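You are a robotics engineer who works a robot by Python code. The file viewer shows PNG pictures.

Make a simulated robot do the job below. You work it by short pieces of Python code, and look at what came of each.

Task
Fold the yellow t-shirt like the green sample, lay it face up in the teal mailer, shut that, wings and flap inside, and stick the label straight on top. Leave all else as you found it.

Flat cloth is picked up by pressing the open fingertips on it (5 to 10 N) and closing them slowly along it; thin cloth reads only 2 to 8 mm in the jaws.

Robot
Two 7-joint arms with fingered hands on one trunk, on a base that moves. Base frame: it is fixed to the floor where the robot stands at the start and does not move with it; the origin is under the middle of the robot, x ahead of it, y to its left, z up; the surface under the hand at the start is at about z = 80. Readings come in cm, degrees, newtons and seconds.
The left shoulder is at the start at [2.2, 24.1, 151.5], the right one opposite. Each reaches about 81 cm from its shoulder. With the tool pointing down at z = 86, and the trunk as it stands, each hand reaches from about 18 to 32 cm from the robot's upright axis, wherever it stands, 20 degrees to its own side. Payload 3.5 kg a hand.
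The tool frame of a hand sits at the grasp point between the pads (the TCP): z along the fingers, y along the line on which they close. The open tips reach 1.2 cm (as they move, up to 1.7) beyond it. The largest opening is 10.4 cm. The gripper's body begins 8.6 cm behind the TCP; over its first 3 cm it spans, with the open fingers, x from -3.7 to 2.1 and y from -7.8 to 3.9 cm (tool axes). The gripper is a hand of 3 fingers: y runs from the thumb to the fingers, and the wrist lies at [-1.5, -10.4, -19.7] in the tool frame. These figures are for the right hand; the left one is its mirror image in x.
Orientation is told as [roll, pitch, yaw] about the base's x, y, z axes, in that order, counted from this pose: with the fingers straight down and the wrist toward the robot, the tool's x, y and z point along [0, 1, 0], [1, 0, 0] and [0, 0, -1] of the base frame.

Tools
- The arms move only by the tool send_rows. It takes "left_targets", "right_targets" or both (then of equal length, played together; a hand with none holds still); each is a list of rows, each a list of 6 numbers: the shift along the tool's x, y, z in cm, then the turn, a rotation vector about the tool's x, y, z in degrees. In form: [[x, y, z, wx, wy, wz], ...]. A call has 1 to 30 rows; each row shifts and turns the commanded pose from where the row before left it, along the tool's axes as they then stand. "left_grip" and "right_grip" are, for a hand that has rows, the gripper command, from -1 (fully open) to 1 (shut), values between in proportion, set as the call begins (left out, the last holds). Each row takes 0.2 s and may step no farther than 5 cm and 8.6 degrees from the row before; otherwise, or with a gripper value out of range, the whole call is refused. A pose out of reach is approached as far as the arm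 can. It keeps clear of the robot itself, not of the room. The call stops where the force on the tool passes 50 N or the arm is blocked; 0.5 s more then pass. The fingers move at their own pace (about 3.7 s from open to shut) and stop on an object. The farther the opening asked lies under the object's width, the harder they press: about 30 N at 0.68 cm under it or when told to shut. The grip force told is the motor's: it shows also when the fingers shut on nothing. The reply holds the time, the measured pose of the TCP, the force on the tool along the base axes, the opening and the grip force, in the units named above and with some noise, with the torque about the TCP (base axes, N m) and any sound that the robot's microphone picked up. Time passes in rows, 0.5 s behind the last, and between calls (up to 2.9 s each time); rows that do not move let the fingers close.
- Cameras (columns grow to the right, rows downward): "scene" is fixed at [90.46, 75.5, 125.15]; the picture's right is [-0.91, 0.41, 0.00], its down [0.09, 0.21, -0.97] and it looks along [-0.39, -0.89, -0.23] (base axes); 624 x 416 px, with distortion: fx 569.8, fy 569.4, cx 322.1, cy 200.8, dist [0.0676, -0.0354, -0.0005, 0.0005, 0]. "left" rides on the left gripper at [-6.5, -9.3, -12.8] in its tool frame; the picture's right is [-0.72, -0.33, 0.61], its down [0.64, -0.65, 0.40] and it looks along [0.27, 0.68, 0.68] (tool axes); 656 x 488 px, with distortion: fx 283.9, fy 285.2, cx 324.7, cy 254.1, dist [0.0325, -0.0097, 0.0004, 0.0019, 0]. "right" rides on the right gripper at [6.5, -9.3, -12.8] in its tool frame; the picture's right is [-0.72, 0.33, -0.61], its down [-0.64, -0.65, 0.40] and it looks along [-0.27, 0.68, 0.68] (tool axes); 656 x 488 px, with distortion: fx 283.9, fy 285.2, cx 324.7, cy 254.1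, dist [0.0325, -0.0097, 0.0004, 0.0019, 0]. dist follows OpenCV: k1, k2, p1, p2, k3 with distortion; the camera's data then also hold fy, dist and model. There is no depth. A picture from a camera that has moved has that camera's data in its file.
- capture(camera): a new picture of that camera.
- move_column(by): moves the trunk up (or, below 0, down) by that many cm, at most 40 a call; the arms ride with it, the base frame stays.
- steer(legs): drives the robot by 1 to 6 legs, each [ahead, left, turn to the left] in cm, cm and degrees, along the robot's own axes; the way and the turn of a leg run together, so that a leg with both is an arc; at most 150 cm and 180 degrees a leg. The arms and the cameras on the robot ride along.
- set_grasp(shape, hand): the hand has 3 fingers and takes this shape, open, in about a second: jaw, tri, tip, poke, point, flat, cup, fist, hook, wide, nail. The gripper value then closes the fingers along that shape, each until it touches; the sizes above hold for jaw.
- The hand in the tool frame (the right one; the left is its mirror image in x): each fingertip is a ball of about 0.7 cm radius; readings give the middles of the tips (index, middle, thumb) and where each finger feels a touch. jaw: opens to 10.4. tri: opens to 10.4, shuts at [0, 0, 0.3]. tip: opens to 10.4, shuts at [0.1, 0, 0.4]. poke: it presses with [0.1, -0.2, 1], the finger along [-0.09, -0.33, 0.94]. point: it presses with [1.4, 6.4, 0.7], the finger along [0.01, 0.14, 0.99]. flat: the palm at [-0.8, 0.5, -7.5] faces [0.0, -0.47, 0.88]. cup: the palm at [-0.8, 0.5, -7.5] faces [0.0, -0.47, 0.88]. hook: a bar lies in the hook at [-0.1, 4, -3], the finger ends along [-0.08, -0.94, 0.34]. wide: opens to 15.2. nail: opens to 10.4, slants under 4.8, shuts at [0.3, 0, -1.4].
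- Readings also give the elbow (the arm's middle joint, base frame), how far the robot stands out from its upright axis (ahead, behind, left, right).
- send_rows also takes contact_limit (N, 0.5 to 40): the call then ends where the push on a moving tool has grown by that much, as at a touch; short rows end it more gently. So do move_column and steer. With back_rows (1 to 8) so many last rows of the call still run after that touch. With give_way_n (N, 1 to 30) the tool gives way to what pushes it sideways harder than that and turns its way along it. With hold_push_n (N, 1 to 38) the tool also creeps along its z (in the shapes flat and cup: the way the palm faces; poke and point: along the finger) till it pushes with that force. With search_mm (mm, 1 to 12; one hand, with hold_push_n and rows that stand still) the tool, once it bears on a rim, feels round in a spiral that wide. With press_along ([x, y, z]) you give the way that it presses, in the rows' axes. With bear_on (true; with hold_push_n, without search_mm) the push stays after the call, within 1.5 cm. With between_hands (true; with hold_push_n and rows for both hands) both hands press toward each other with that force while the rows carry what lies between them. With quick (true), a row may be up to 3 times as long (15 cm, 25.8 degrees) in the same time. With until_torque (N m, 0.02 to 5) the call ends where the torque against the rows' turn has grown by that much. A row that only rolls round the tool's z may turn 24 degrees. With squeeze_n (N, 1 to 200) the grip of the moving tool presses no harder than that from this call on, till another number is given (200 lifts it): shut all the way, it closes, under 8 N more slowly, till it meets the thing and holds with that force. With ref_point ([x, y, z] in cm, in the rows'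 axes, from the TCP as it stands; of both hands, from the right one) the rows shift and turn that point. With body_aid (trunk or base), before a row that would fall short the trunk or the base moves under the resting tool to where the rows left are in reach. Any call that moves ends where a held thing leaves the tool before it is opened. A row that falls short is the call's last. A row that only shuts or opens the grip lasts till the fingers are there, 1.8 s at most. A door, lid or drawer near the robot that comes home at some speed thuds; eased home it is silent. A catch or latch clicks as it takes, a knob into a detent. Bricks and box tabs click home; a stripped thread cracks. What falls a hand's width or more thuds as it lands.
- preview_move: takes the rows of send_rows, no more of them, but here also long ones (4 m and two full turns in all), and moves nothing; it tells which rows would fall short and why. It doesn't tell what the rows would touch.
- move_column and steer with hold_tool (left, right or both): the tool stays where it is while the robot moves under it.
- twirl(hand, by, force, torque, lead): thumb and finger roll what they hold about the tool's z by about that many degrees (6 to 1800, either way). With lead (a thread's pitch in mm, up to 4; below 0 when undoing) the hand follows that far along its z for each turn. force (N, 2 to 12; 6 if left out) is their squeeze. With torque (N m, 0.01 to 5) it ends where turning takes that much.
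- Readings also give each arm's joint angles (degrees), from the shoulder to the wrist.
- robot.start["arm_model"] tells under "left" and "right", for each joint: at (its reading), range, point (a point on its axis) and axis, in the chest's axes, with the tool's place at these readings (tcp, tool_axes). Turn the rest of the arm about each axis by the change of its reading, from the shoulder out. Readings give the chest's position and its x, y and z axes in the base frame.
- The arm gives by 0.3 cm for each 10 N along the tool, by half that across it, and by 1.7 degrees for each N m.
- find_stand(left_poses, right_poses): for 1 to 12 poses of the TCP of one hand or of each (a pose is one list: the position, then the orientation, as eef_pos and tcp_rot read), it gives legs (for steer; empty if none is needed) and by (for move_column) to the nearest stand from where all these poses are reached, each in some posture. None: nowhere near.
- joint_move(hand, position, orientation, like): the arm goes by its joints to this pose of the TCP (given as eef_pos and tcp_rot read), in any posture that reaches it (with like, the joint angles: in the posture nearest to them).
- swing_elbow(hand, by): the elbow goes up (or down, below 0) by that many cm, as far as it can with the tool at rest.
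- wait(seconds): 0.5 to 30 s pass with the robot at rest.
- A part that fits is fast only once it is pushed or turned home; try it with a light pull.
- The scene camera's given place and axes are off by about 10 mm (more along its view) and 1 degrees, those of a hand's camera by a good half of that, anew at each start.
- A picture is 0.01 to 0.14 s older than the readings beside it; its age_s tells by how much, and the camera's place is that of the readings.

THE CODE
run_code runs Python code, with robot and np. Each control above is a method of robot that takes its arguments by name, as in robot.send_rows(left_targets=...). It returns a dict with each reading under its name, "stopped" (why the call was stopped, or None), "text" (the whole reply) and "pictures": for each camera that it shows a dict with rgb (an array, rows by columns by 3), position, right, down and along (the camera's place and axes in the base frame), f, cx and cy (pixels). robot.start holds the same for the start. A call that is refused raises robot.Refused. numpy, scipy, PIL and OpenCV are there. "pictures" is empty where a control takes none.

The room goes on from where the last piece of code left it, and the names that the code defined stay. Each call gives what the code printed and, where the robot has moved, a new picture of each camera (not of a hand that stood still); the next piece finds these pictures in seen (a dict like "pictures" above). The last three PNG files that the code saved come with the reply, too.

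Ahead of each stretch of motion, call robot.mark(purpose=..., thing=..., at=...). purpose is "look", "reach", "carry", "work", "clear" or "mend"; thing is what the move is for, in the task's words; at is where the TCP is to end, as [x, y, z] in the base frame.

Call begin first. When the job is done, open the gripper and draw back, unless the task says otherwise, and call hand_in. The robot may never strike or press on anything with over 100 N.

Request:
begin()

```text
The code runs in /workdir/runs/start0.
time: 0.0
left_eef_pos: [27.89, -5.1, 102.26]
left_tcp_rot: [0.0, 0.0, -0.1]
left_wrist_force: [0.0, 0.0, 0.0]
left_torque: [0.0, 0.0, 0.0]
left_opening: 10.36
left_finger_force: 0.0
left_shape: jaw
left_fingertips: [[-0.58, 5.81, 0.23], [1.11, 5.83, 0.34], [-0.05, -5.86, 0.18]]
left_joint angles: [0.9, -1.2, -61.0, 95.8, 147.6, 79.0, -117.9]
left_elbow: [3.9, 20.9, 121.4]
right_eef_pos: [31.96, -38.15, 100.88]
right_tcp_rot: [0.0, 0.0, 0.0]
right_wrist_force: [0.0, 0.0, 0.0]
right_torque: [0.0, 0.0, 0.0]
right_opening: 10.36
right_finger_force: 0.0
right_shape: jaw
right_fingertips: [[0.62, 5.77, 0.31], [-1.09, 5.91, 0.43], [0.02, -5.85, 0.31]]
right_joint angles: [-23.8, 45.5, -6.7, 105.8, 22.7, -38.5, 26.0]
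right_elbow: [-3.9, -45.3, 130.8]
trunk travel left (down, up): [-60.9, 14.5]
robot x, y, heading: [0.3, 0.27, 0.3]
stands out: [40.0, 24.0, 30.0, 53.0]
chest position: [0.17, 0.0, 151.48]
chest axes: [[1.0, 0.0, -0.0048], [0.0, 1.0, 0.0], [0.0048, 0.0, 1.0]]
at 0 s; pictures: scene, right, left
```

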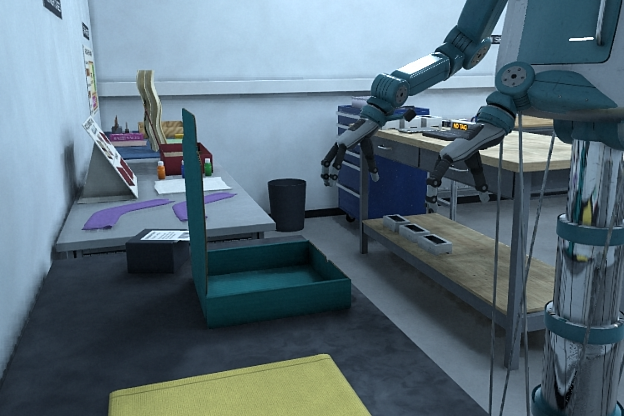

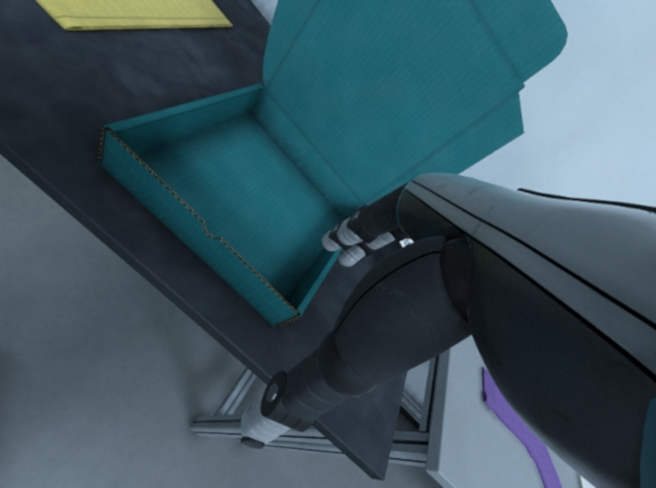

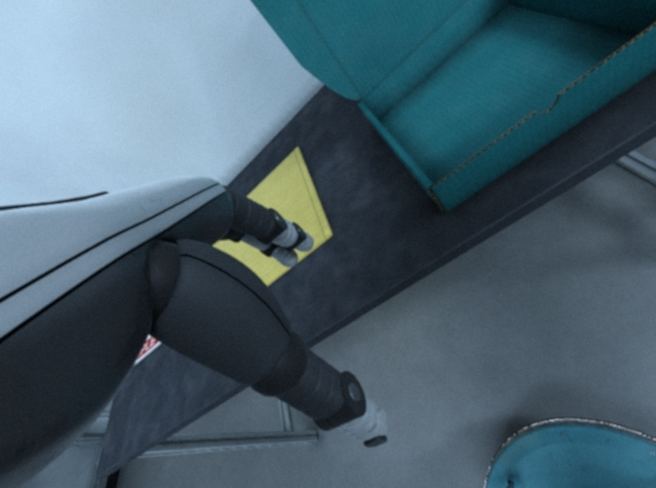

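```python
import cv2, json
from PIL import Image
S=robot.start
print(S.keys())
for k,v in S.items():
    if k not in('pictures','text'): print(k, v)
for c,p in S['pictures'].items():
    print(c,{k:(v if k!='rgb' else v.shape) for k,v in p.items()})
    Image.fromarray(p['rgb']).resize((p['rgb'].shape[1]*2,p['rgb'].shape[0]*2),Image.LANCZOS).save(f'{c}0.png')
```

```text
dict_keys(['stopped', 'text', 'time', 'left_eef_pos', 'left_tcp_rot', 'left_wrist_force', 'left_torque', 'left_opening', 'left_finger_force', 'left_shape', 'left_fingertips', 'left_joint angles', 'left_elbow', 'right_eef_pos', 'right_tcp_rot', 'right_wrist_force', 'right_torque', 'right_opening', 'right_finger_force', 'right_shape', 'right_fingertips', 'right_joint angles', 'right_elbow', 'trunk travel left (down, up)', 'robot x, y, heading', 'stands out', 'chest position', 'chest axes', 'pictures', 'arm_model'])
stopped None
time 0.0
left_eef_pos [27.89, -5.1, 102.26]
left_tcp_rot [0.0, 0.0, -0.1]
left_wrist_force [0.0, 0.0, 0.0]
left_torque [0.0, 0.0, 0.0]
left_opening 10.36
left_finger_force 0.0
left_shape jaw
left_fingertips [[-0.58, 5.81, 0.23], [1.11, 5.83, 0.34], [-0.05, -5.86, 0.18]]
left_joint angles [0.9, -1.2, -61.0, 95.8, 147.6, 79.0, -117.9]
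left_elbow [3.9, 20.9, 121.4]
right_eef_pos [31.96, -38.15, 100.88]
right_tcp_rot [0.0, 0.0, 0.0]
right_wrist_force [0.0, 0.0, 0.0]
right_torque [0.0, 0.0, 0.0]
right_opening 10.36
right_finger_force 0.0
right_shape jaw
right_fingertips [[0.62, 5.77, 0.31], [-1.09, 5.91, 0.43], [0.02, -5.85, 0.31]]
right_joint angles [-23.8, 45.5, -6.7, 105.8, 22.7, -38.5, 26.0]
right_elbow [-3.9, -45.3, 130.8]
trunk travel left (down, up) [-60.9, 14.5]
robot x, y, heading [0.3, 0.27, 0.3]
stands out [40.0, 24.0, 30.0, 53.0]
chest position [0.17, 0.0, 151.48]
chest axes [[1.0, 0.0, -0.0048], [0.0, 1.0, 0.0], [0.0048, 0.0, 1.0]]
arm_model {'left': {'at': [0.9, -1.2, -61.03, 95.76, 147.55, 78.99, -117.87], 'range': [[-66.0, 170.0], [-23.0, 147.0], [-147.0, 147.0], [2.0, 144.0], [-164.0, 164.0], [-115.0, 115.0], [-172.0, 172.0]], 'point': [[2.0, 17.35, 0.0], [2.0, 24.05, 0.0], [2.14, 23.86, -9.04], [3.86, 20.91, -30.08], [8.33, 12.86, -31.8], [17.41, -3.57, -29.42], [20.74, -3.58, -33.79]], 'axis': [[0.0, -1.0, 0.0], [0.9999, 0.0, 0.0158], [-0.0158, 0.0209, 0.9997], [-0.875, -0.4842, -0.0037], [-0.4799, 0.8682, -0.126], [0.7039, 0.4668, 0.5354], [-0.6057, 0.0007, 0.7957]], 'slides': [False, False, False, False, False, False, False], 'tcp': [27.95, -5.1, -49.09], 'tool_axes': [[0.001, 1.0, -0.0002], [1.0, -0.001, 0.0048], [0.0048, -0.0002, -1.0]]}, 'right': {'at': [-23.76, 45.51, -6.71, 105.77, 22.73, -38.49, 25.99], 'range': [[-66.0, 170.0], [-23.0, 147.0], [-147.0, 147.0], [2.0, 144.0], [-164.0, 164.0], [-115.0, 115.0], [-172.0, 172.0]], 'point': [[2.0, -17.35, 0.0], [2.0, -24.05, 0.0], [-0.56, -30.51, -5.8], [-4.0, -45.33, -20.71], [4.09, -44.81, -25.39], [21.49, -39.65, -30.77], [24.82, -39.65, -35.15]], 'axis': [[0.0, -1.0, 0.0], [-0.9152, 0.0, 0.403], [-0.2824, -0.7134, -0.6413], [0.3925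, -0.6959, 0.6013], [0.9191, 0.2728, -0.2843], [0.349, -0.8986, 0.2661], [0.6057, -0.0005, -0.7957]], 'slides': [False, False, False, False, False, False, False], 'tcp': [32.03, -38.15, -50.45], 'tool_axes': [[-0.0002, 1.0, -0.0008], [1.0, 0.0002, 0.0048], [0.0048, -0.0008, -1.0]]}}
scene {'position': array([ 90.46,  75.5 , 125.15]), 'right': array([-0.9143,  0.405 ,  0.    ]), 'down': array([ 0.0941,  0.2125, -0.9726]), 'along': array([-0.3939, -0.8893, -0.2324]), 'f': 569.8, 'cx': 322.1, 'cy': 200.8, 'fy': 569.4, 'dist': array([ 0.0676, -0.0354, -0.0005,  0.0005,  0.    ]), 'model': 'radial', 'age_s': 0.034, 'rgb': (416, 624, 3)}
right {'position': array([ 22.76, -31.63, 113.73]), 'right': array([ 0.3263, -0.7185,  0.6143]), 'down': array([-0.6516, -0.6417, -0.4045]), 'along': array([ 0.6848, -0.2683, -0.6776]), 'f': 283.9, 'cx': 324.7, 'cy': 254.1, 'fy': 285.2, 'dist': array([ 0.0325, -0.0097,  0.0004,  0.0019,  0.    ]), 'model': 'radial', 'age_s': 0.046, 'rgb': (488, 656, 3)}
left {'position': array([ 18.55, -11.44, 115.1 ]), 'right': array([-0.3255, -0.7194, -0.6136]), 'down': array([-0.6523,  0.6406, -0.4051]), 'along': array([ 0.6845,  0.2685, -0.6778]), 'f': 283.9, 'cx': 324.7, 'cy': 254.1, 'fy': 285.2, 'dist': array([ 0.0325, -0.0097,  0.0004,  0.0019,  0.    ]), 'model': 'radial', 'age_s': 0.041, 'rgb': (488, 656, 3)}
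at 0 s; pictures: scene0.png, right0.png, left0.png
```

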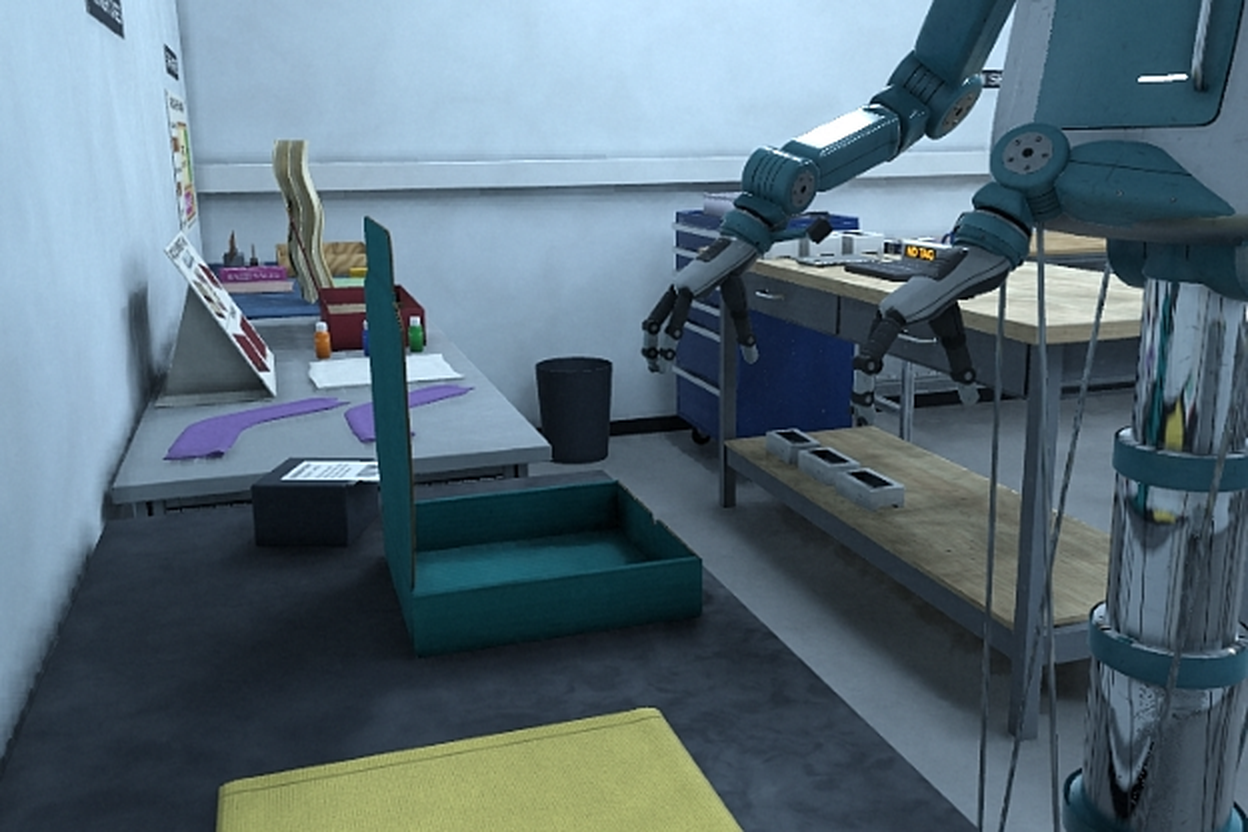

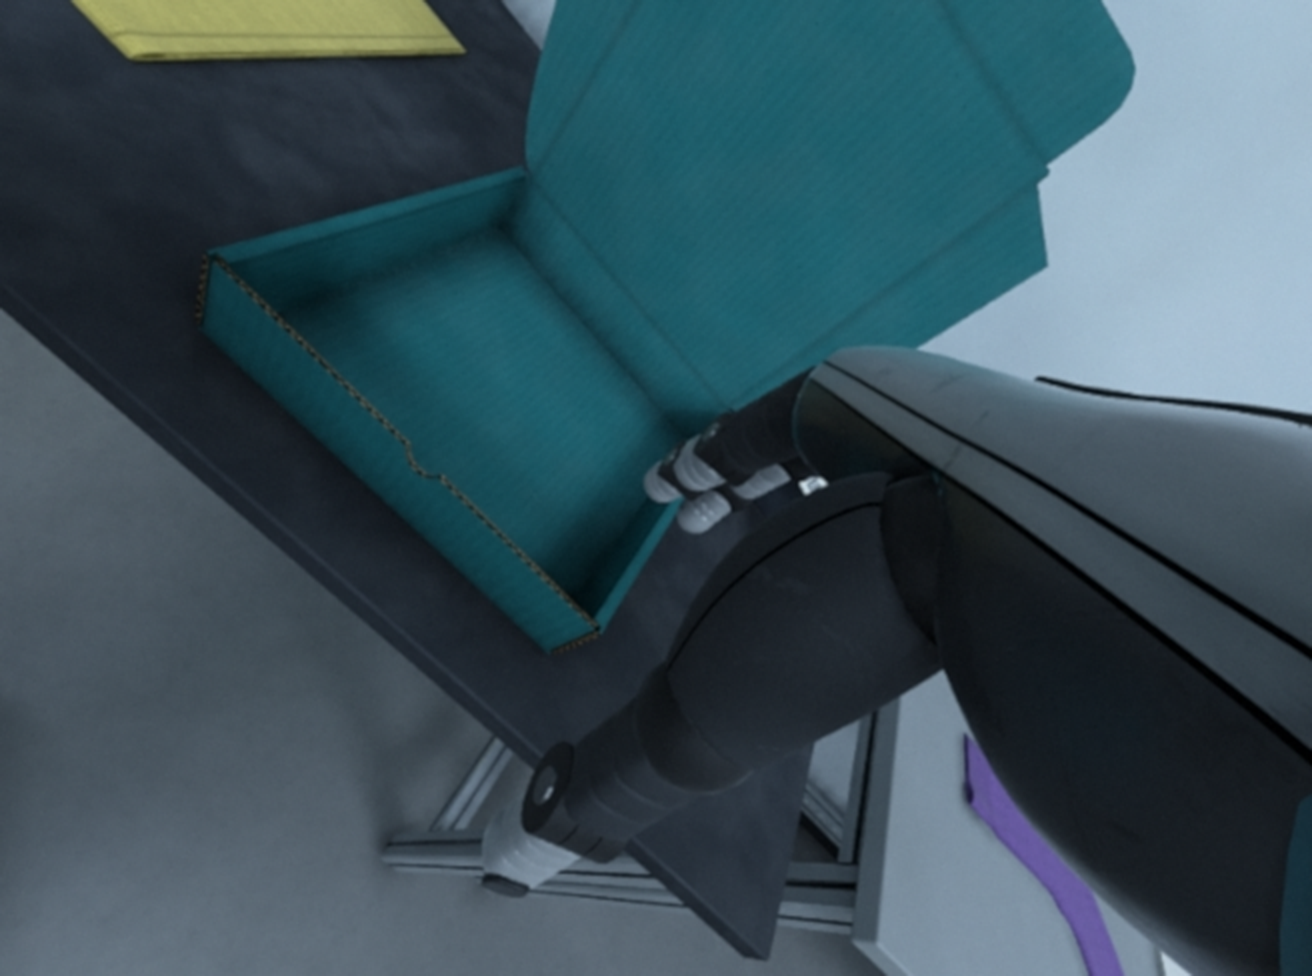

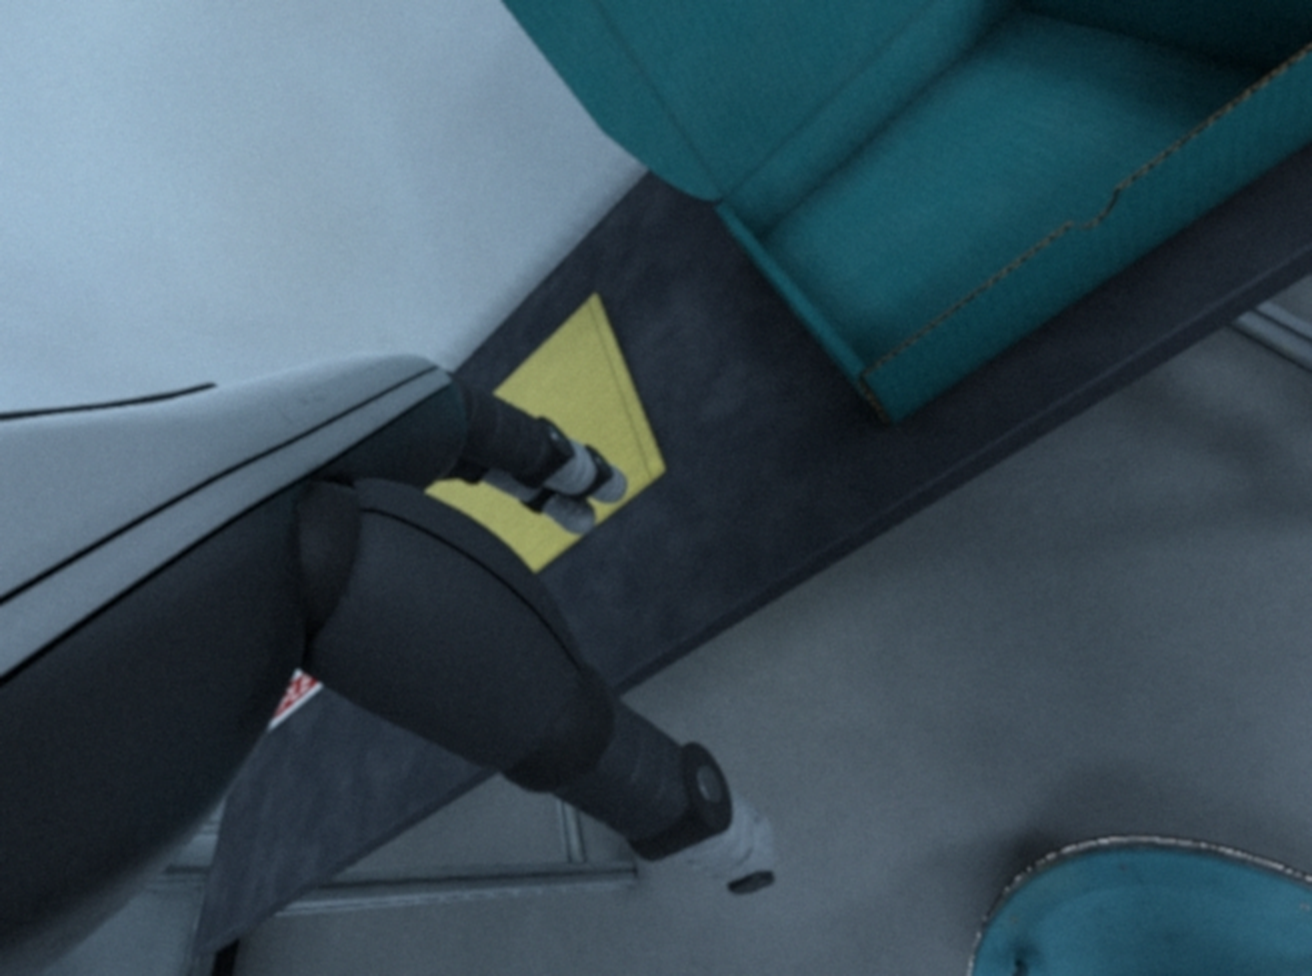

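```python
from scipy.spatial.transform import Rotation as Rot
from PIL import ImageDraw
def Kof(p): return np.array([[p['f'],0,p['cx']],[0,p['fy'],p['cy']],[0,0,1.]])
def Rof(p):
    R=np.array([p['right'],p['down'],p['along']],float)
    u,s,vt=np.linalg.svd(R); return u@vt
def proj(p,P):
    P=np.asarray(P,float).reshape(-1,3)
    c=(P-p['position'])@Rof(p).T
    z=np.where(c[:,2]>1e-3,c[:,2],np.nan)
    x=c[:,0]/z;y=c[:,1]/z
    k1,k2,p1,p2,k3=p['dist']; r2=x*x+y*y
    r2=np.where(r2<3.2,r2,np.nan)
    d=1+k1*r2+k2*r2**2+k3*r2**3
    xd=x*d+2*p1*x*y+p2*(r2+2*x*x); yd=y*d+p1*(r2+2*y*y)+2*p2*x*y
    return np.stack([p['f']*xd+p['cx'],p['fy']*yd+p['cy']],1)
def ray(p,uv):
    n=cv2.undistortPoints(np.array(uv,float).reshape(-1,1,2),Kof(p),np.array(p['dist'],float)).reshape(-1,2)
    d=np.c_[n,np.ones(len(n))]@Rof(p)
    return d/np.linalg.norm(d,axis=1,keepdims=True)
def onz(p,uv,z=80):
    d=ray(p,uv); t=(z-p['position'][2])/d[:,2]
    return p['position']+d*t[:,None]
def onplane(p,uv,P0,n):
    d=ray(p,uv); n=np.array(n,float); t=((np.array(P0)-p['position'])@n)/(d@n)
    return p['position']+d*t[:,None]
def tri(obs):
    A=np.zeros((3,3));b=np.zeros(3);L=[]
    for p,uv in obs:
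        d=ray(p,uv)[0];M=np.eye(3)-np.outer(d,d);A+=M;b+=M@p['position'];L.append((M,p['position']))
    X=np.linalg.solve(A,b)
    return X,[round(float(np.linalg.norm(M@(X-o))),2) for M,o in L]
def ortho(p,x0,x1,y0,y1,z=80,s=8,grid=10,gain=1.0):
    # picture: up = +x, left = +y
    H=int((x1-x0)*s);W=int((y1-y0)*s)
    X=x1-(np.arange(H)+.5)/s;Y=y1-(np.arange(W)+.5)/s
    XX,YY=np.meshgrid(X,Y,indexing='ij')
    uv=proj(p,np.stack([XX,YY,np.full_like(XX,z)],-1).reshape(-1,3))
    uv=np.nan_to_num(uv,nan=-100).astype(np.float32).reshape(H,W,2)
    im=cv2.remap(p['rgb'],uv[...,0],uv[...,1],cv2.INTER_CUBIC)
    im=np.clip(im.astype(float)*gain,0,255).astype(np.uint8)
    if grid:
        ov=im.copy()
        for x in np.arange(np.ceil(x0/grid)*grid,x1,grid):
            r=int((x1-x)*s);cv2.line(ov,(0,r),(W,r),(255,255,255),1)
        for y in np.arange(np.ceil(y0/grid)*grid,y1,grid):
            c=int((y1-y)*s);cv2.line(ov,(c,0),(c,H),(255,255,255),1)
        im=cv2.addWeighted(ov,.3,im,.7,0)
        for x in np.arange(np.ceil(x0/grid)*grid,x1,grid):
            cv2.putText(im,f'{x:g}',(2,int((x1-x)*s)-2),0,.45,(255,80,80),1)
        for y in np.arange(np.ceil(y0/grid)*grid,y1,grid):
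            cv2.putText(im,f'{y:g}',(int((y1-y)*s)+2,12),0,.45,(255,80,80),1)
    return im
def save(im,n): Image.fromarray(im).save(n)
def crop(p,u0,v0,u1,v1,s=4,n='crop.png',gain=1.,pts=None,step=20):
    im=p['rgb'][v0:v1,u0:u1]
    im=cv2.resize(im,None,fx=s,fy=s,interpolation=cv2.INTER_CUBIC)
    im=np.clip(im.astype(float)*gain,0,255).astype(np.uint8)
    for u in range((u0//step+1)*step,u1,step):
        c=int((u-u0+.5)*s);cv2.line(im,(c,0),(c,8),(255,0,0),1);cv2.putText(im,str(u),(c-12,20),0,.4,(255,60,60),1)
    for v in range((v0//step+1)*step,v1,step):
        r=int((v-v0+.5)*s);cv2.line(im,(0,r),(8,r),(255,0,0),1);cv2.putText(im,str(v),(10,r+4),0,.4,(255,60,60),1)
    if pts is not None:
        for u,v in proj(p,pts):
            if np.isfinite(u): cv2.circle(im,(int((u-u0+.5)*s),int((v-v0+.5)*s)),3,(255,0,255),-1)
    if n: save(im,n)
    return im
P0=S['pictures']
for c in P0: save(ortho(P0[c],10,110,-70,130,s=6,gain=1.4),f'o_{c}.png')
# shirt corners, box corners
print(tri([(P0['scene'],(327,354.5)),(P0['right'],(66,29.5)),(P0['left'],(332,235))]))
print(tri([(P0['scene'],(110,392)),(P0['right'],(233,26)),(P0['left'],(298.5,146))]))
print('box FL top',tri([(P0['scene'],(350,279)),(P0['right'],(105,127)),(P0['left'],(430,189))]))
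print('box FL bot',tri([(P0['scene'],(350,307)),(P0['right'],(101,164)),(P0['left'],(446,210))]))
print('box BL top',tri([(P0['scene'],(207,297)),(P0['right'],(262,85)),(P0['left'],(359,102))]))
print('box FR top',tri([(P0['scene'],(307,240)),(P0['right'],(300,315))]))
```

```text
(array([55.93482901, -0.20627601, 80.17934389]), [0.2, 0.54, 0.48])
(array([88.47195713, -3.99029726, 80.35431121]), [0.7, 0.34, 0.89])
box FL top (array([ 43.9825651 , -15.93870249,  85.67280761]), [0.36, 0.65, 0.67])
box FL bot (array([ 43.96329816, -16.10264554,  79.94321725]), [0.39, 0.69, 0.83])
box BL top (array([ 71.05364674, -19.08880923,  85.87846824]), [0.75, 0.36, 0.95])
box FR top (array([ 41.3352258 , -43.93405031,  84.65056642]), [0.16, 0.16])
at 0 s; pictures: o_scene.png, o_right.png, o_left.png
```

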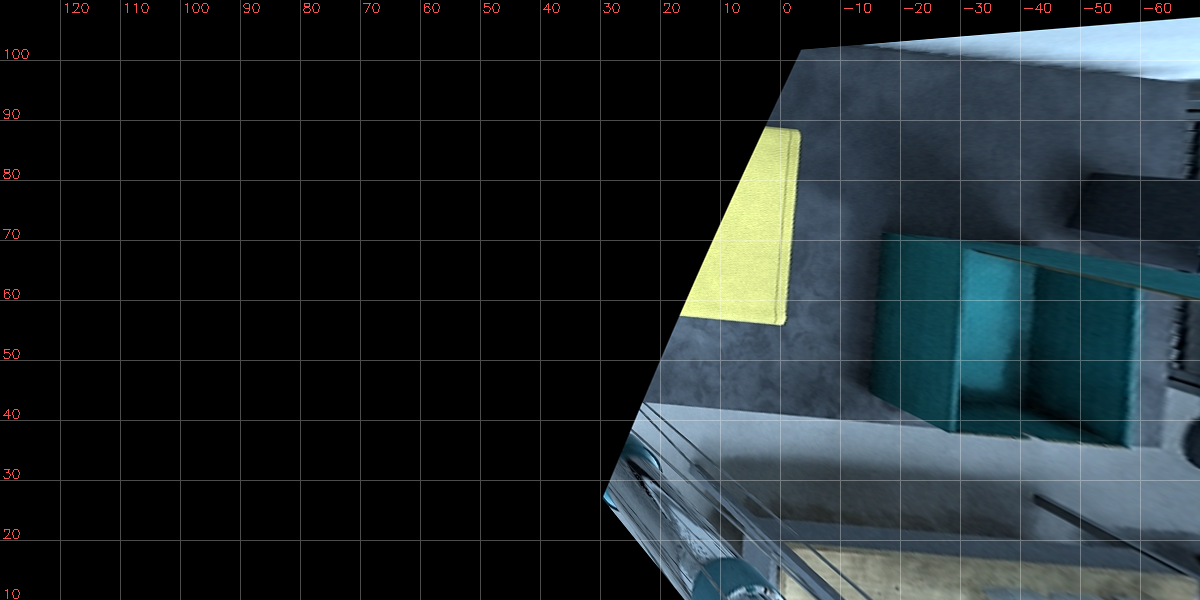

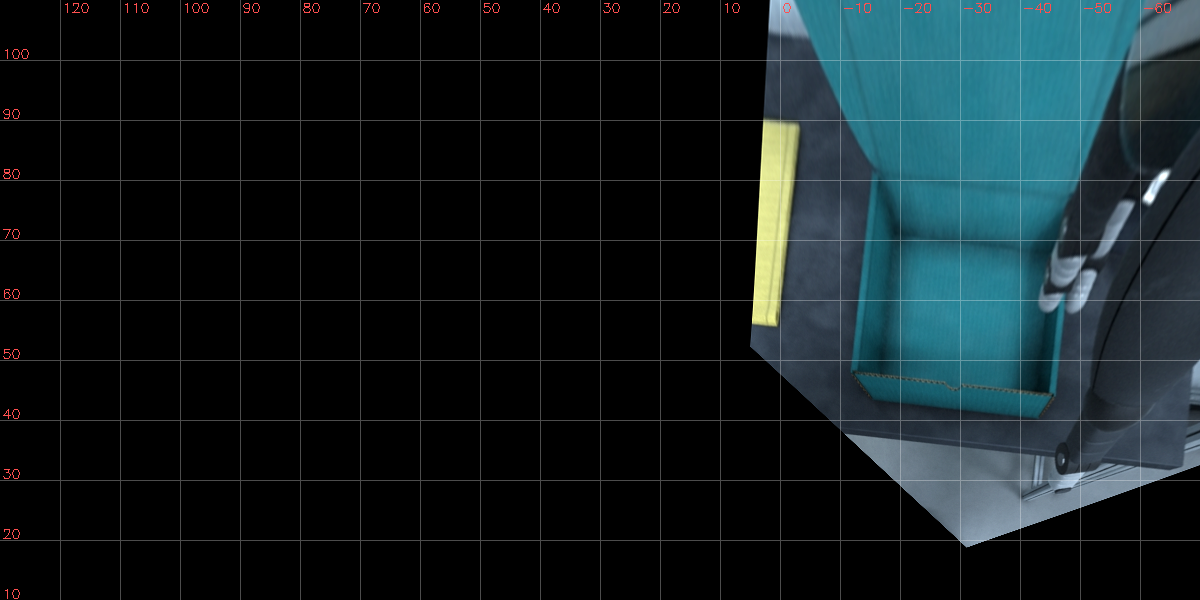

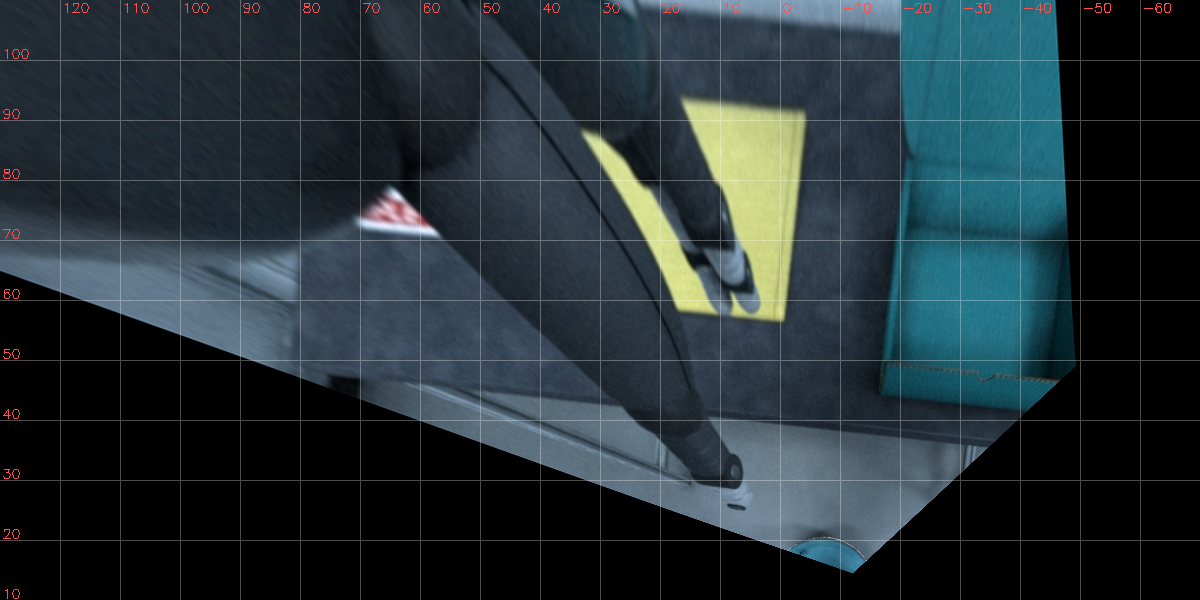

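```python
from scipy.spatial.transform import Slerp
from scipy.optimize import least_squares
R0=np.array([[0,1,0],[1,0,0],[0,0,-1.]]).T
def Rrpy(r): return Rot.from_euler('xyz',r,degrees=True).as_matrix()@R0
def rpyR(R): return Rot.from_matrix(R@R0.T).as_euler('xyz',degrees=True)
last=dict(S)
def upd(r):
    for k,v in r.items():
        if k!='pictures': last[k]=v
    return r
def pose(h): return np.array(last[h+'_eef_pos'],float),Rrpy(last[h+'_tcp_rot'])
def show(r,hs=('left','right')):
    print('t',r.get('time'),'stopped',r.get('stopped'))
    for h in hs:
        if h+'_eef_pos' in r:
            print(' ',h,r[h+'_eef_pos'],r[h+'_tcp_rot'],'F',r[h+'_wrist_force'],'op',r[h+'_opening'],'gf',r[h+'_finger_force'],'q',r.get(h+'_joint angles'),'elb',r.get(h+'_elbow'))
    known=('_eef_pos','_tcp_rot','_wrist_force','_torque','_opening','_finger_force','_shape','_fingertips','_joint angles','_elbow','time','stands out','chest','trunk travel','robot x')
    for l in r['text'].split('\n'):
        if not any(k in l.split(':')[0] for k in known): print('  >',l)
# camera in tool frame
CAM={}
for h in('left','right'):
    p,R=pose(h);c=P0[h]
    CAM[h]=(R.T@(c['position']-p),Rof(c)@R)
def fakecam(h,p,R):
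    c=dict(P0[h]);c['position']=np.array(p)+R@CAM[h][0];M=CAM[h][1]@R.T
    c['right'],c['down'],c['along']=M;return c
maskL=np.full((488,656),255,np.uint8)
cv2.fillPoly(maskL,[np.array([(0,205),(215,175),(315,240),(290,290),(310,345),(390,410),(380,450),(310,430),(160,345),(100,420),(0,480)])],0)
def cover(h,p,rpy):
    c=fakecam(h,p,Rrpy(rpy));m=maskL if h=='left' else maskL[:,::-1]
    c['rgb']=np.repeat(m[...,None],3,2).copy()//2
    return ortho(c,30,115,-30,95,s=3)
ims=[cover('left',p,r) for p,r in [((40,35,118),(0,0,30)),((40,45,120),(0,0,20)),((35,30,122),(0,10,45)),((45,40,125),(0,15,30)),((40,25,120),(0,0,55)),((45,35,120),(15,0,30))]]
save(np.vstack([np.hstack(ims[:3]),np.hstack(ims[3:])]),'cov.png')
# arm model
AM=S['arm_model']
def fk(h,q,full=False):
    m=AM[h];R=np.eye(3);t=np.zeros(3);pts=[]
    for i in range(7):
        a=np.array(m['axis'][i]);a=a/np.linalg.norm(a);pt=np.array(m['point'][i])
        pts.append(R@pt+t)
        Ri=Rot.from_rotvec(a*np.radians(q[i]-m['at'][i])).as_matrix()
        t=R@(pt-Ri@pt)+t;R=R@Ri
    p=R@np.array(m['tcp'])+t;RR=R@np.array(m['tool_axes']).T
    return (p,RR,np.array(pts)) if full else (p,RR)
print(fk('left',S['left_joint angles']))
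for tgt in [([57,25,81],[0,0,-6]),([95,30,81],[0,0,-6]),([100,30,81],[0,-20,-6])]:
    print(tgt,robot.find_stand(left_poses=[tgt[0]+tgt[1]]))
```

```text
(array([ 27.95391643,  -5.10264543, -49.07487246]), array([[ 9.12496722e-04,  1.00000241e+00,  4.28869062e-03],
       [ 9.99999785e-01, -9.10033737e-04, -7.97717008e-04],
       [-7.98601802e-04,  4.28921821e-03, -1.00000203e+00]]))
([57, 25, 81], [0, 0, -6]) {'stopped': None, 'text': 'legs: []\nby: -30.0', 'legs': [], 'by': -30.0, 'pictures': {}}
([95, 30, 81], [0, 0, -6]) {'stopped': None, 'text': 'legs: [[30.0, 7.5, 0.0], [0.0, 0.0, -15.0]]\nby: -30.0', 'legs': [[30.0, 7.5, 0.0], [0.0, 0.0, -15.0]], 'by': -30.0, 'pictures': {}}
([100, 30, 81], [0, -20, -6]) {'stopped': None, 'text': 'legs: [[15.0, 7.5, 0.0], [0.0, 0.0, -30.0]]\nby: -50.0', 'legs': [[15.0, 7.5, 0.0], [0.0, 0.0, -30.0]], 'by': -50.0, 'pictures': {}}
at 0 s; pictures: scene, cov.png
```

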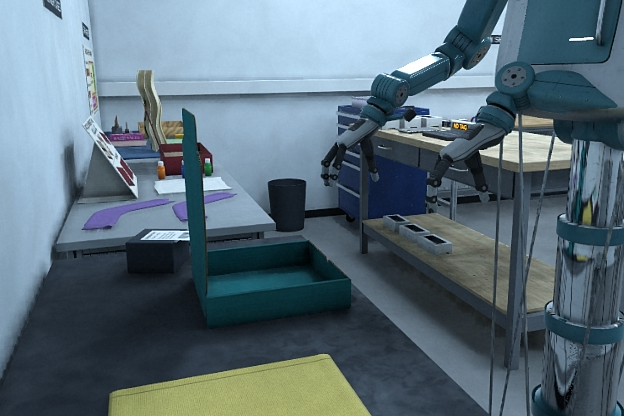

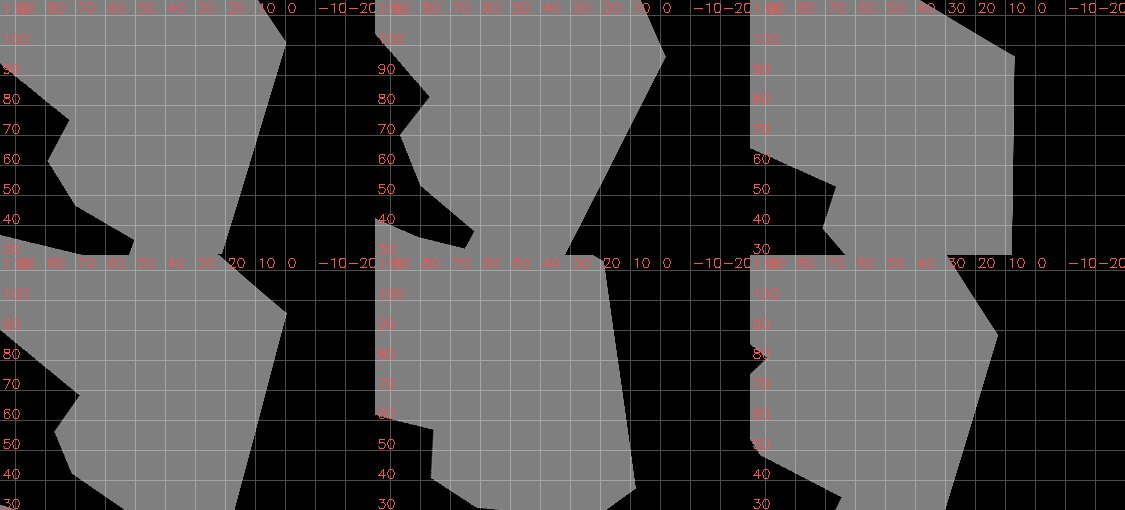

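```python
from scipy.interpolate import CubicSpline, PchipInterpolator
def toR(r):
    r=np.asarray(r,float); return r if r.shape==(3,3) else Rrpy(r)
def poses2rows(p,R,poses):
    rows=[]
    for p2,R2 in poses:
        rows.append([*(R.T@(np.array(p2)-p)),*Rot.from_matrix(R.T@R2).as_rotvec(degrees=True)]);p,R=np.array(p2,float),R2
    return [[float(x) for x in r] for r in rows]
def path(p,R,wps,n=None,v=3.5,w=6.5,smooth=True,ease=True):
    P=[np.array(p,float)]+[np.array(a,float) for a,b in wps];RR=[R]
    for a,b in wps: RR.append(RR[-1] if b is None else toR(b))
    d=[max(np.linalg.norm(P[i+1]-P[i])/v,np.degrees(Rot.from_matrix(RR[i].T@RR[i+1]).magnitude())/w,1e-3) for i in range(len(P)-1)]
    T=np.r_[0,np.cumsum(d)]
    if n is None: n=max(1,int(np.ceil(T[-1]*(1.12 if ease else 1))))
    u=np.arange(1,n+1)/n
    if ease and n>3: u=0.7*u+0.3*(0.5-0.5*np.cos(np.pi*u))
    t=np.clip(u*T[-1],0,T[-1])
    if smooth and len(P)>2: Q=PchipInterpolator(T,np.array(P))(t)
    else: Q=np.stack([np.interp(t,T,np.array(P)[:,k]) for k in range(3)],1)
    sl=Slerp(T,Rot.from_matrix(np.array(RR)))
    return [(Q[i],sl(t[i]).as_matrix()) for i in range(n)]
def mk(left=None,right=None,n=None,start=None,**k):
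    W={h:w for h,w in(('left',left),('right',right)) if w is not None}
    st={h:(start[h] if start and h in start else pose(h)) for h in W}
    if n is None: n=max(len(path(*st[h],W[h],**k)) for h in W)
    return {h+'_targets':poses2rows(*st[h],path(*st[h],W[h],n=n,**k)) for h in W}
def send(T,quiet=False,**kw):
    n=len(next(iter(T.values())));nc=int(np.ceil(n/30));sz=int(np.ceil(n/nc))
    for i in range(0,n,sz):
        r=upd(robot.send_rows(**{k:v[i:i+sz] for k,v in T.items()},**kw))
        if r['stopped']: break
    if not quiet: show(r,[k.split('_')[0] for k in T])
    return r
def prev(T):
    n=len(next(iter(T.values())))
    if n>30: print('preview first 30 of',n)
    print(robot.preview_move(**{k:v[:30] for k,v in T.items()})['text'])
T=mk(left=[((42,35,116),(0,0,25))])
prev(T)
robot.mark(purpose='look',thing='green sample and yellow t-shirt',at=[42,35,116])
r=send(T)
P1={c:robot.capture(camera=c)['pictures'][c] for c in('left',)}
save(ortho(P1['left'],30,115,-10,95,s=11,gain=1.3),'o1.png')
```

```text
left hand would fall short: row 11, 12, 13, 14, 15 (row 11: the arm would meet the robot's body; short by 3.2 cm and 2.0 degrees; another posture of the arm reaches the last pose; with body_aid the robot looks for a place from which the rows are in reach)
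left fingertips at the last pose, as now bent (base frame): [[47.5, 36.9, 115.7], [46.8, 38.5, 115.6], [36.6, 32.5, 115.8]]
t 2.6 stopped None
  left [37.49, 22.48, 111.61] [-0.1, 0.1, 17.1] F [0.9, -0.4, -0.6] op 10.36 gf 0.1 q [-7.3, -3.4, -4.5, 124.5, 164.1, 81.9, -162.8] elb [1.0, 22.0, 121.2]
  > left hand out of reach, approached as far as the arm can: row 11 (row 11: the arm would meet the robot's body; short by 3.2 cm and 2.0 degrees)
  > left joints allow a turn about the tool's z of: [0.0, 0.0]
at 3 s; pictures: scene, left, o1.png
```

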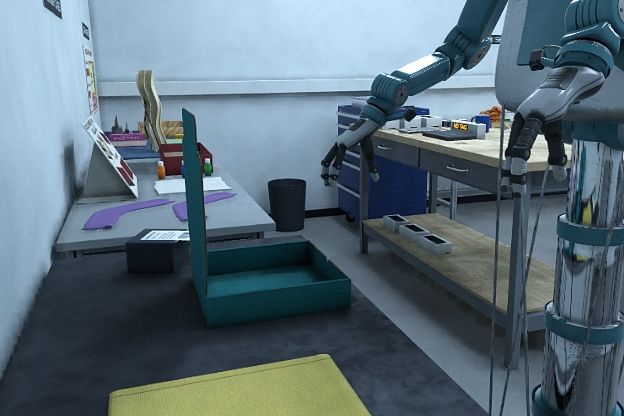

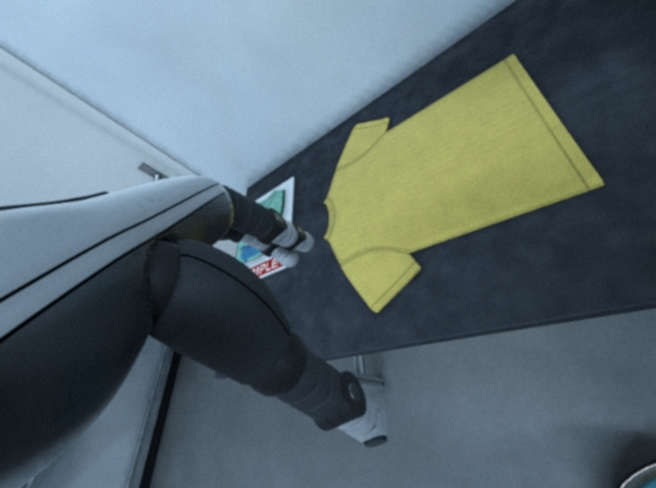

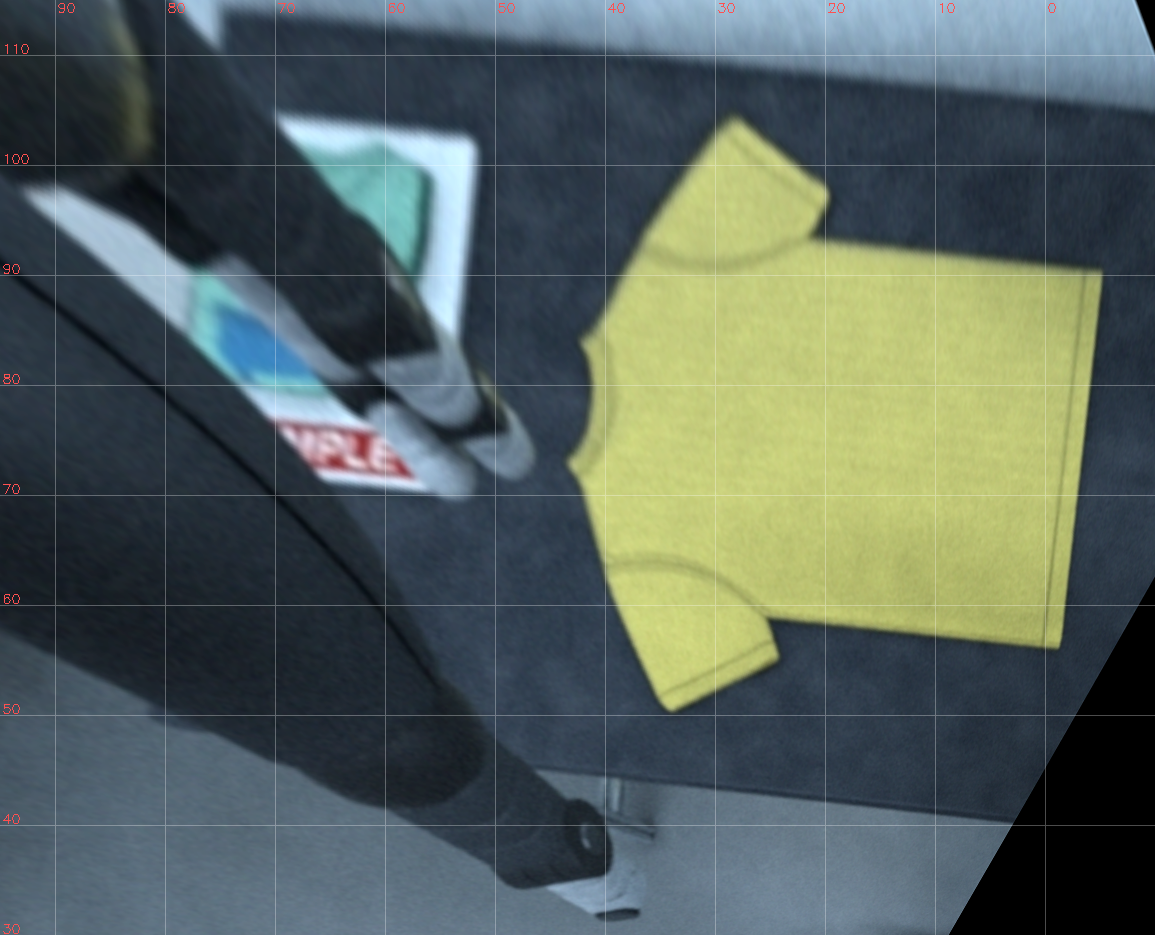

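```python
def chest():
    return np.array(last['chest position'],float),np.array(last['chest axes'],float).T
def rv(a,t):
    K=np.array([[0,-a[2],a[1]],[a[2],0,-a[0]],[-a[1],a[0],0]]);return np.eye(3)+np.sin(t)*K+(1-np.cos(t))*K@K
AX={h:np.array(AM[h]['axis'])/np.linalg.norm(AM[h]['axis'],axis=1,keepdims=True) for h in AM}
PT={h:np.array(AM[h]['point']) for h in AM}
TA={h:Rot.from_matrix(np.array(AM[h]['tool_axes']).T).as_matrix() for h in AM}
def fk(h,q):
    m=AM[h];R=np.eye(3);t=np.zeros(3);pts=[];ax=[]
    for i in range(7):
        a=AX[h][i];pt=PT[h][i];pts.append(R@pt+t);ax.append(R@a)
        Ri=rv(a,np.radians(q[i]-m['at'][i]));t=R@(pt-Ri@pt)+t;R=R@Ri
    return R@np.array(m['tcp'])+t,R@TA[h],np.array(pts),np.array(ax)
RG={h:np.array(AM[h]['range']) for h in AM}
def ik(h,p,R,q0,ch=None,it=60,mid=0.0,margin=3):
    c,C=ch if ch is not None else chest()
    pt=C.T@(np.array(p,float)-c);Rt=C.T@toR(R);q=np.array(q0,float);lo,hi=RG[h][:,0]+margin,RG[h][:,1]-margin
    for k in range(it):
        pp,RR,pts,ax=fk(h,q)
        e=np.r_[pt-pp,20*Rot.from_matrix(Rt@RR.T).as_rotvec()]
        if np.linalg.norm(e)<.02 and (mid==0 or k>it*.7): break
        J=np.vstack([np.cross(ax,pp-pts).T,20*ax.T])
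        Jp=J.T@np.linalg.inv(J@J.T+1.0*np.eye(6))
        dq=Jp@e
        if mid and k<it*.6:
            g=-((q-(lo+hi)/2)/((hi-lo)/2))**3;dq+=(np.eye(7)-Jp@J)@g*mid
        dq=np.degrees(dq);m=np.abs(dq).max()
        if m>20:dq*=20/m
        q=np.clip(q+dq,lo,hi)
    pp,RR,pts,ax=fk(h,q)
    err=np.linalg.norm(np.r_[pt-pp,20*Rot.from_matrix(Rt@RR.T).as_rotvec()])
    return q,err,pts@C.T+c
for h in('left','right'):
    p,R,pts,ax=fk(h,[0,0,0,0,0,0,0]);print(h,p.round(1),pts.round(1).tolist(),ax.round(2).tolist(),R.round(2).tolist())
sc=P0['scene']
for uv in[(494,170),(492,300),(490,410),(521,130),(527,410),(553,140),(503,410),(497,100),(500,50),(565,250),(545,400),(520,115)]:
    d=ray(sc,uv)[0];o=sc['position'];t=-((o[:2]-[.3,.27])@d[:2])/(d[:2]@d[:2]);X=o+t*d
    print(uv,X.round(1),np.linalg.norm(X[:2]-[.3,.27]).round(1))
crop(S['pictures']['scene'],440,0,624,416,3,'c1.png',gain=1.2)
crop(P1['left'],200,150,340,300,7,'c2.png',gain=1.2)
print(last['stands out'])
```

```text
left [ -1.5  22.6 -80. ] [[2.0, 17.4, 0.0], [2.0, 24.0, 0.0], [2.0, 24.0, -9.0], [4.9, 24.0, -30.2], [2.0, 24.1, -39.1], [2.0, 24.1, -58.0], [2.0, 24.1, -63.5]] [[0.0, -1.0, 0.0], [1.0, 0.0, 0.0], [-0.0, -0.0, 1.0], [-0.0, -1.0, -0.0], [0.0, -0.0, 1.0], [-0.0, -1.0, -0.0], [0.0, -0.0, 1.0]] [[-0.0, 0.8, -0.6], [1.0, -0.0, -0.0], [-0.0, -0.6, -0.8]]
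right [ -1.5 -22.5 -80. ] [[2.0, -17.4, 0.0], [2.0, -24.0, 0.0], [2.0, -24.1, -9.1], [4.9, -24.1, -30.2], [2.0, -24.1, -39.1], [2.0, -24.1, -58.0], [2.0, -24.1, -63.5]] [[0.0, -1.0, 0.0], [-1.0, 0.0, 0.0], [-0.0, -0.0, -1.0], [0.0, -1.0, 0.0], [-0.0, -0.0, -1.0], [0.0, -1.0, 0.0], [0.0, -0.0, -1.0]] [[0.0, 0.8, -0.6], [1.0, -0.0, -0.0], [-0.0, -0.6, -0.8]]
(494, 170) [ 14.7 -12.2 104.9] 19.1
(492, 300) [ 13.5 -11.4  77.6] 17.7
(490, 410) [ 12.7 -10.9  52.4] 16.6
(521, 130) [ 11.1  -9.8 112.8] 14.7
(527, 410) [ 6.8 -6.4 53.6] 9.3
(553, 140) [  6.5  -6.1 111. ] 9.0
(503, 410) [10.5 -9.3 52.7] 14.0
(497, 100) [ 15.1 -12.4 118.4] 19.5
(500, 50) [ 15.2 -12.5 127.6] 19.6
(565, 250) [ 3.6 -3.4 89.6] 4.9
(545, 400) [ 4.4 -4.1 56.7] 6.0
(520, 115) [ 11.4 -10.  115.6] 15.1
[45.0, 24.0, 30.0, 53.0]
at 3 s; pictures: c1.png, c2.png
```

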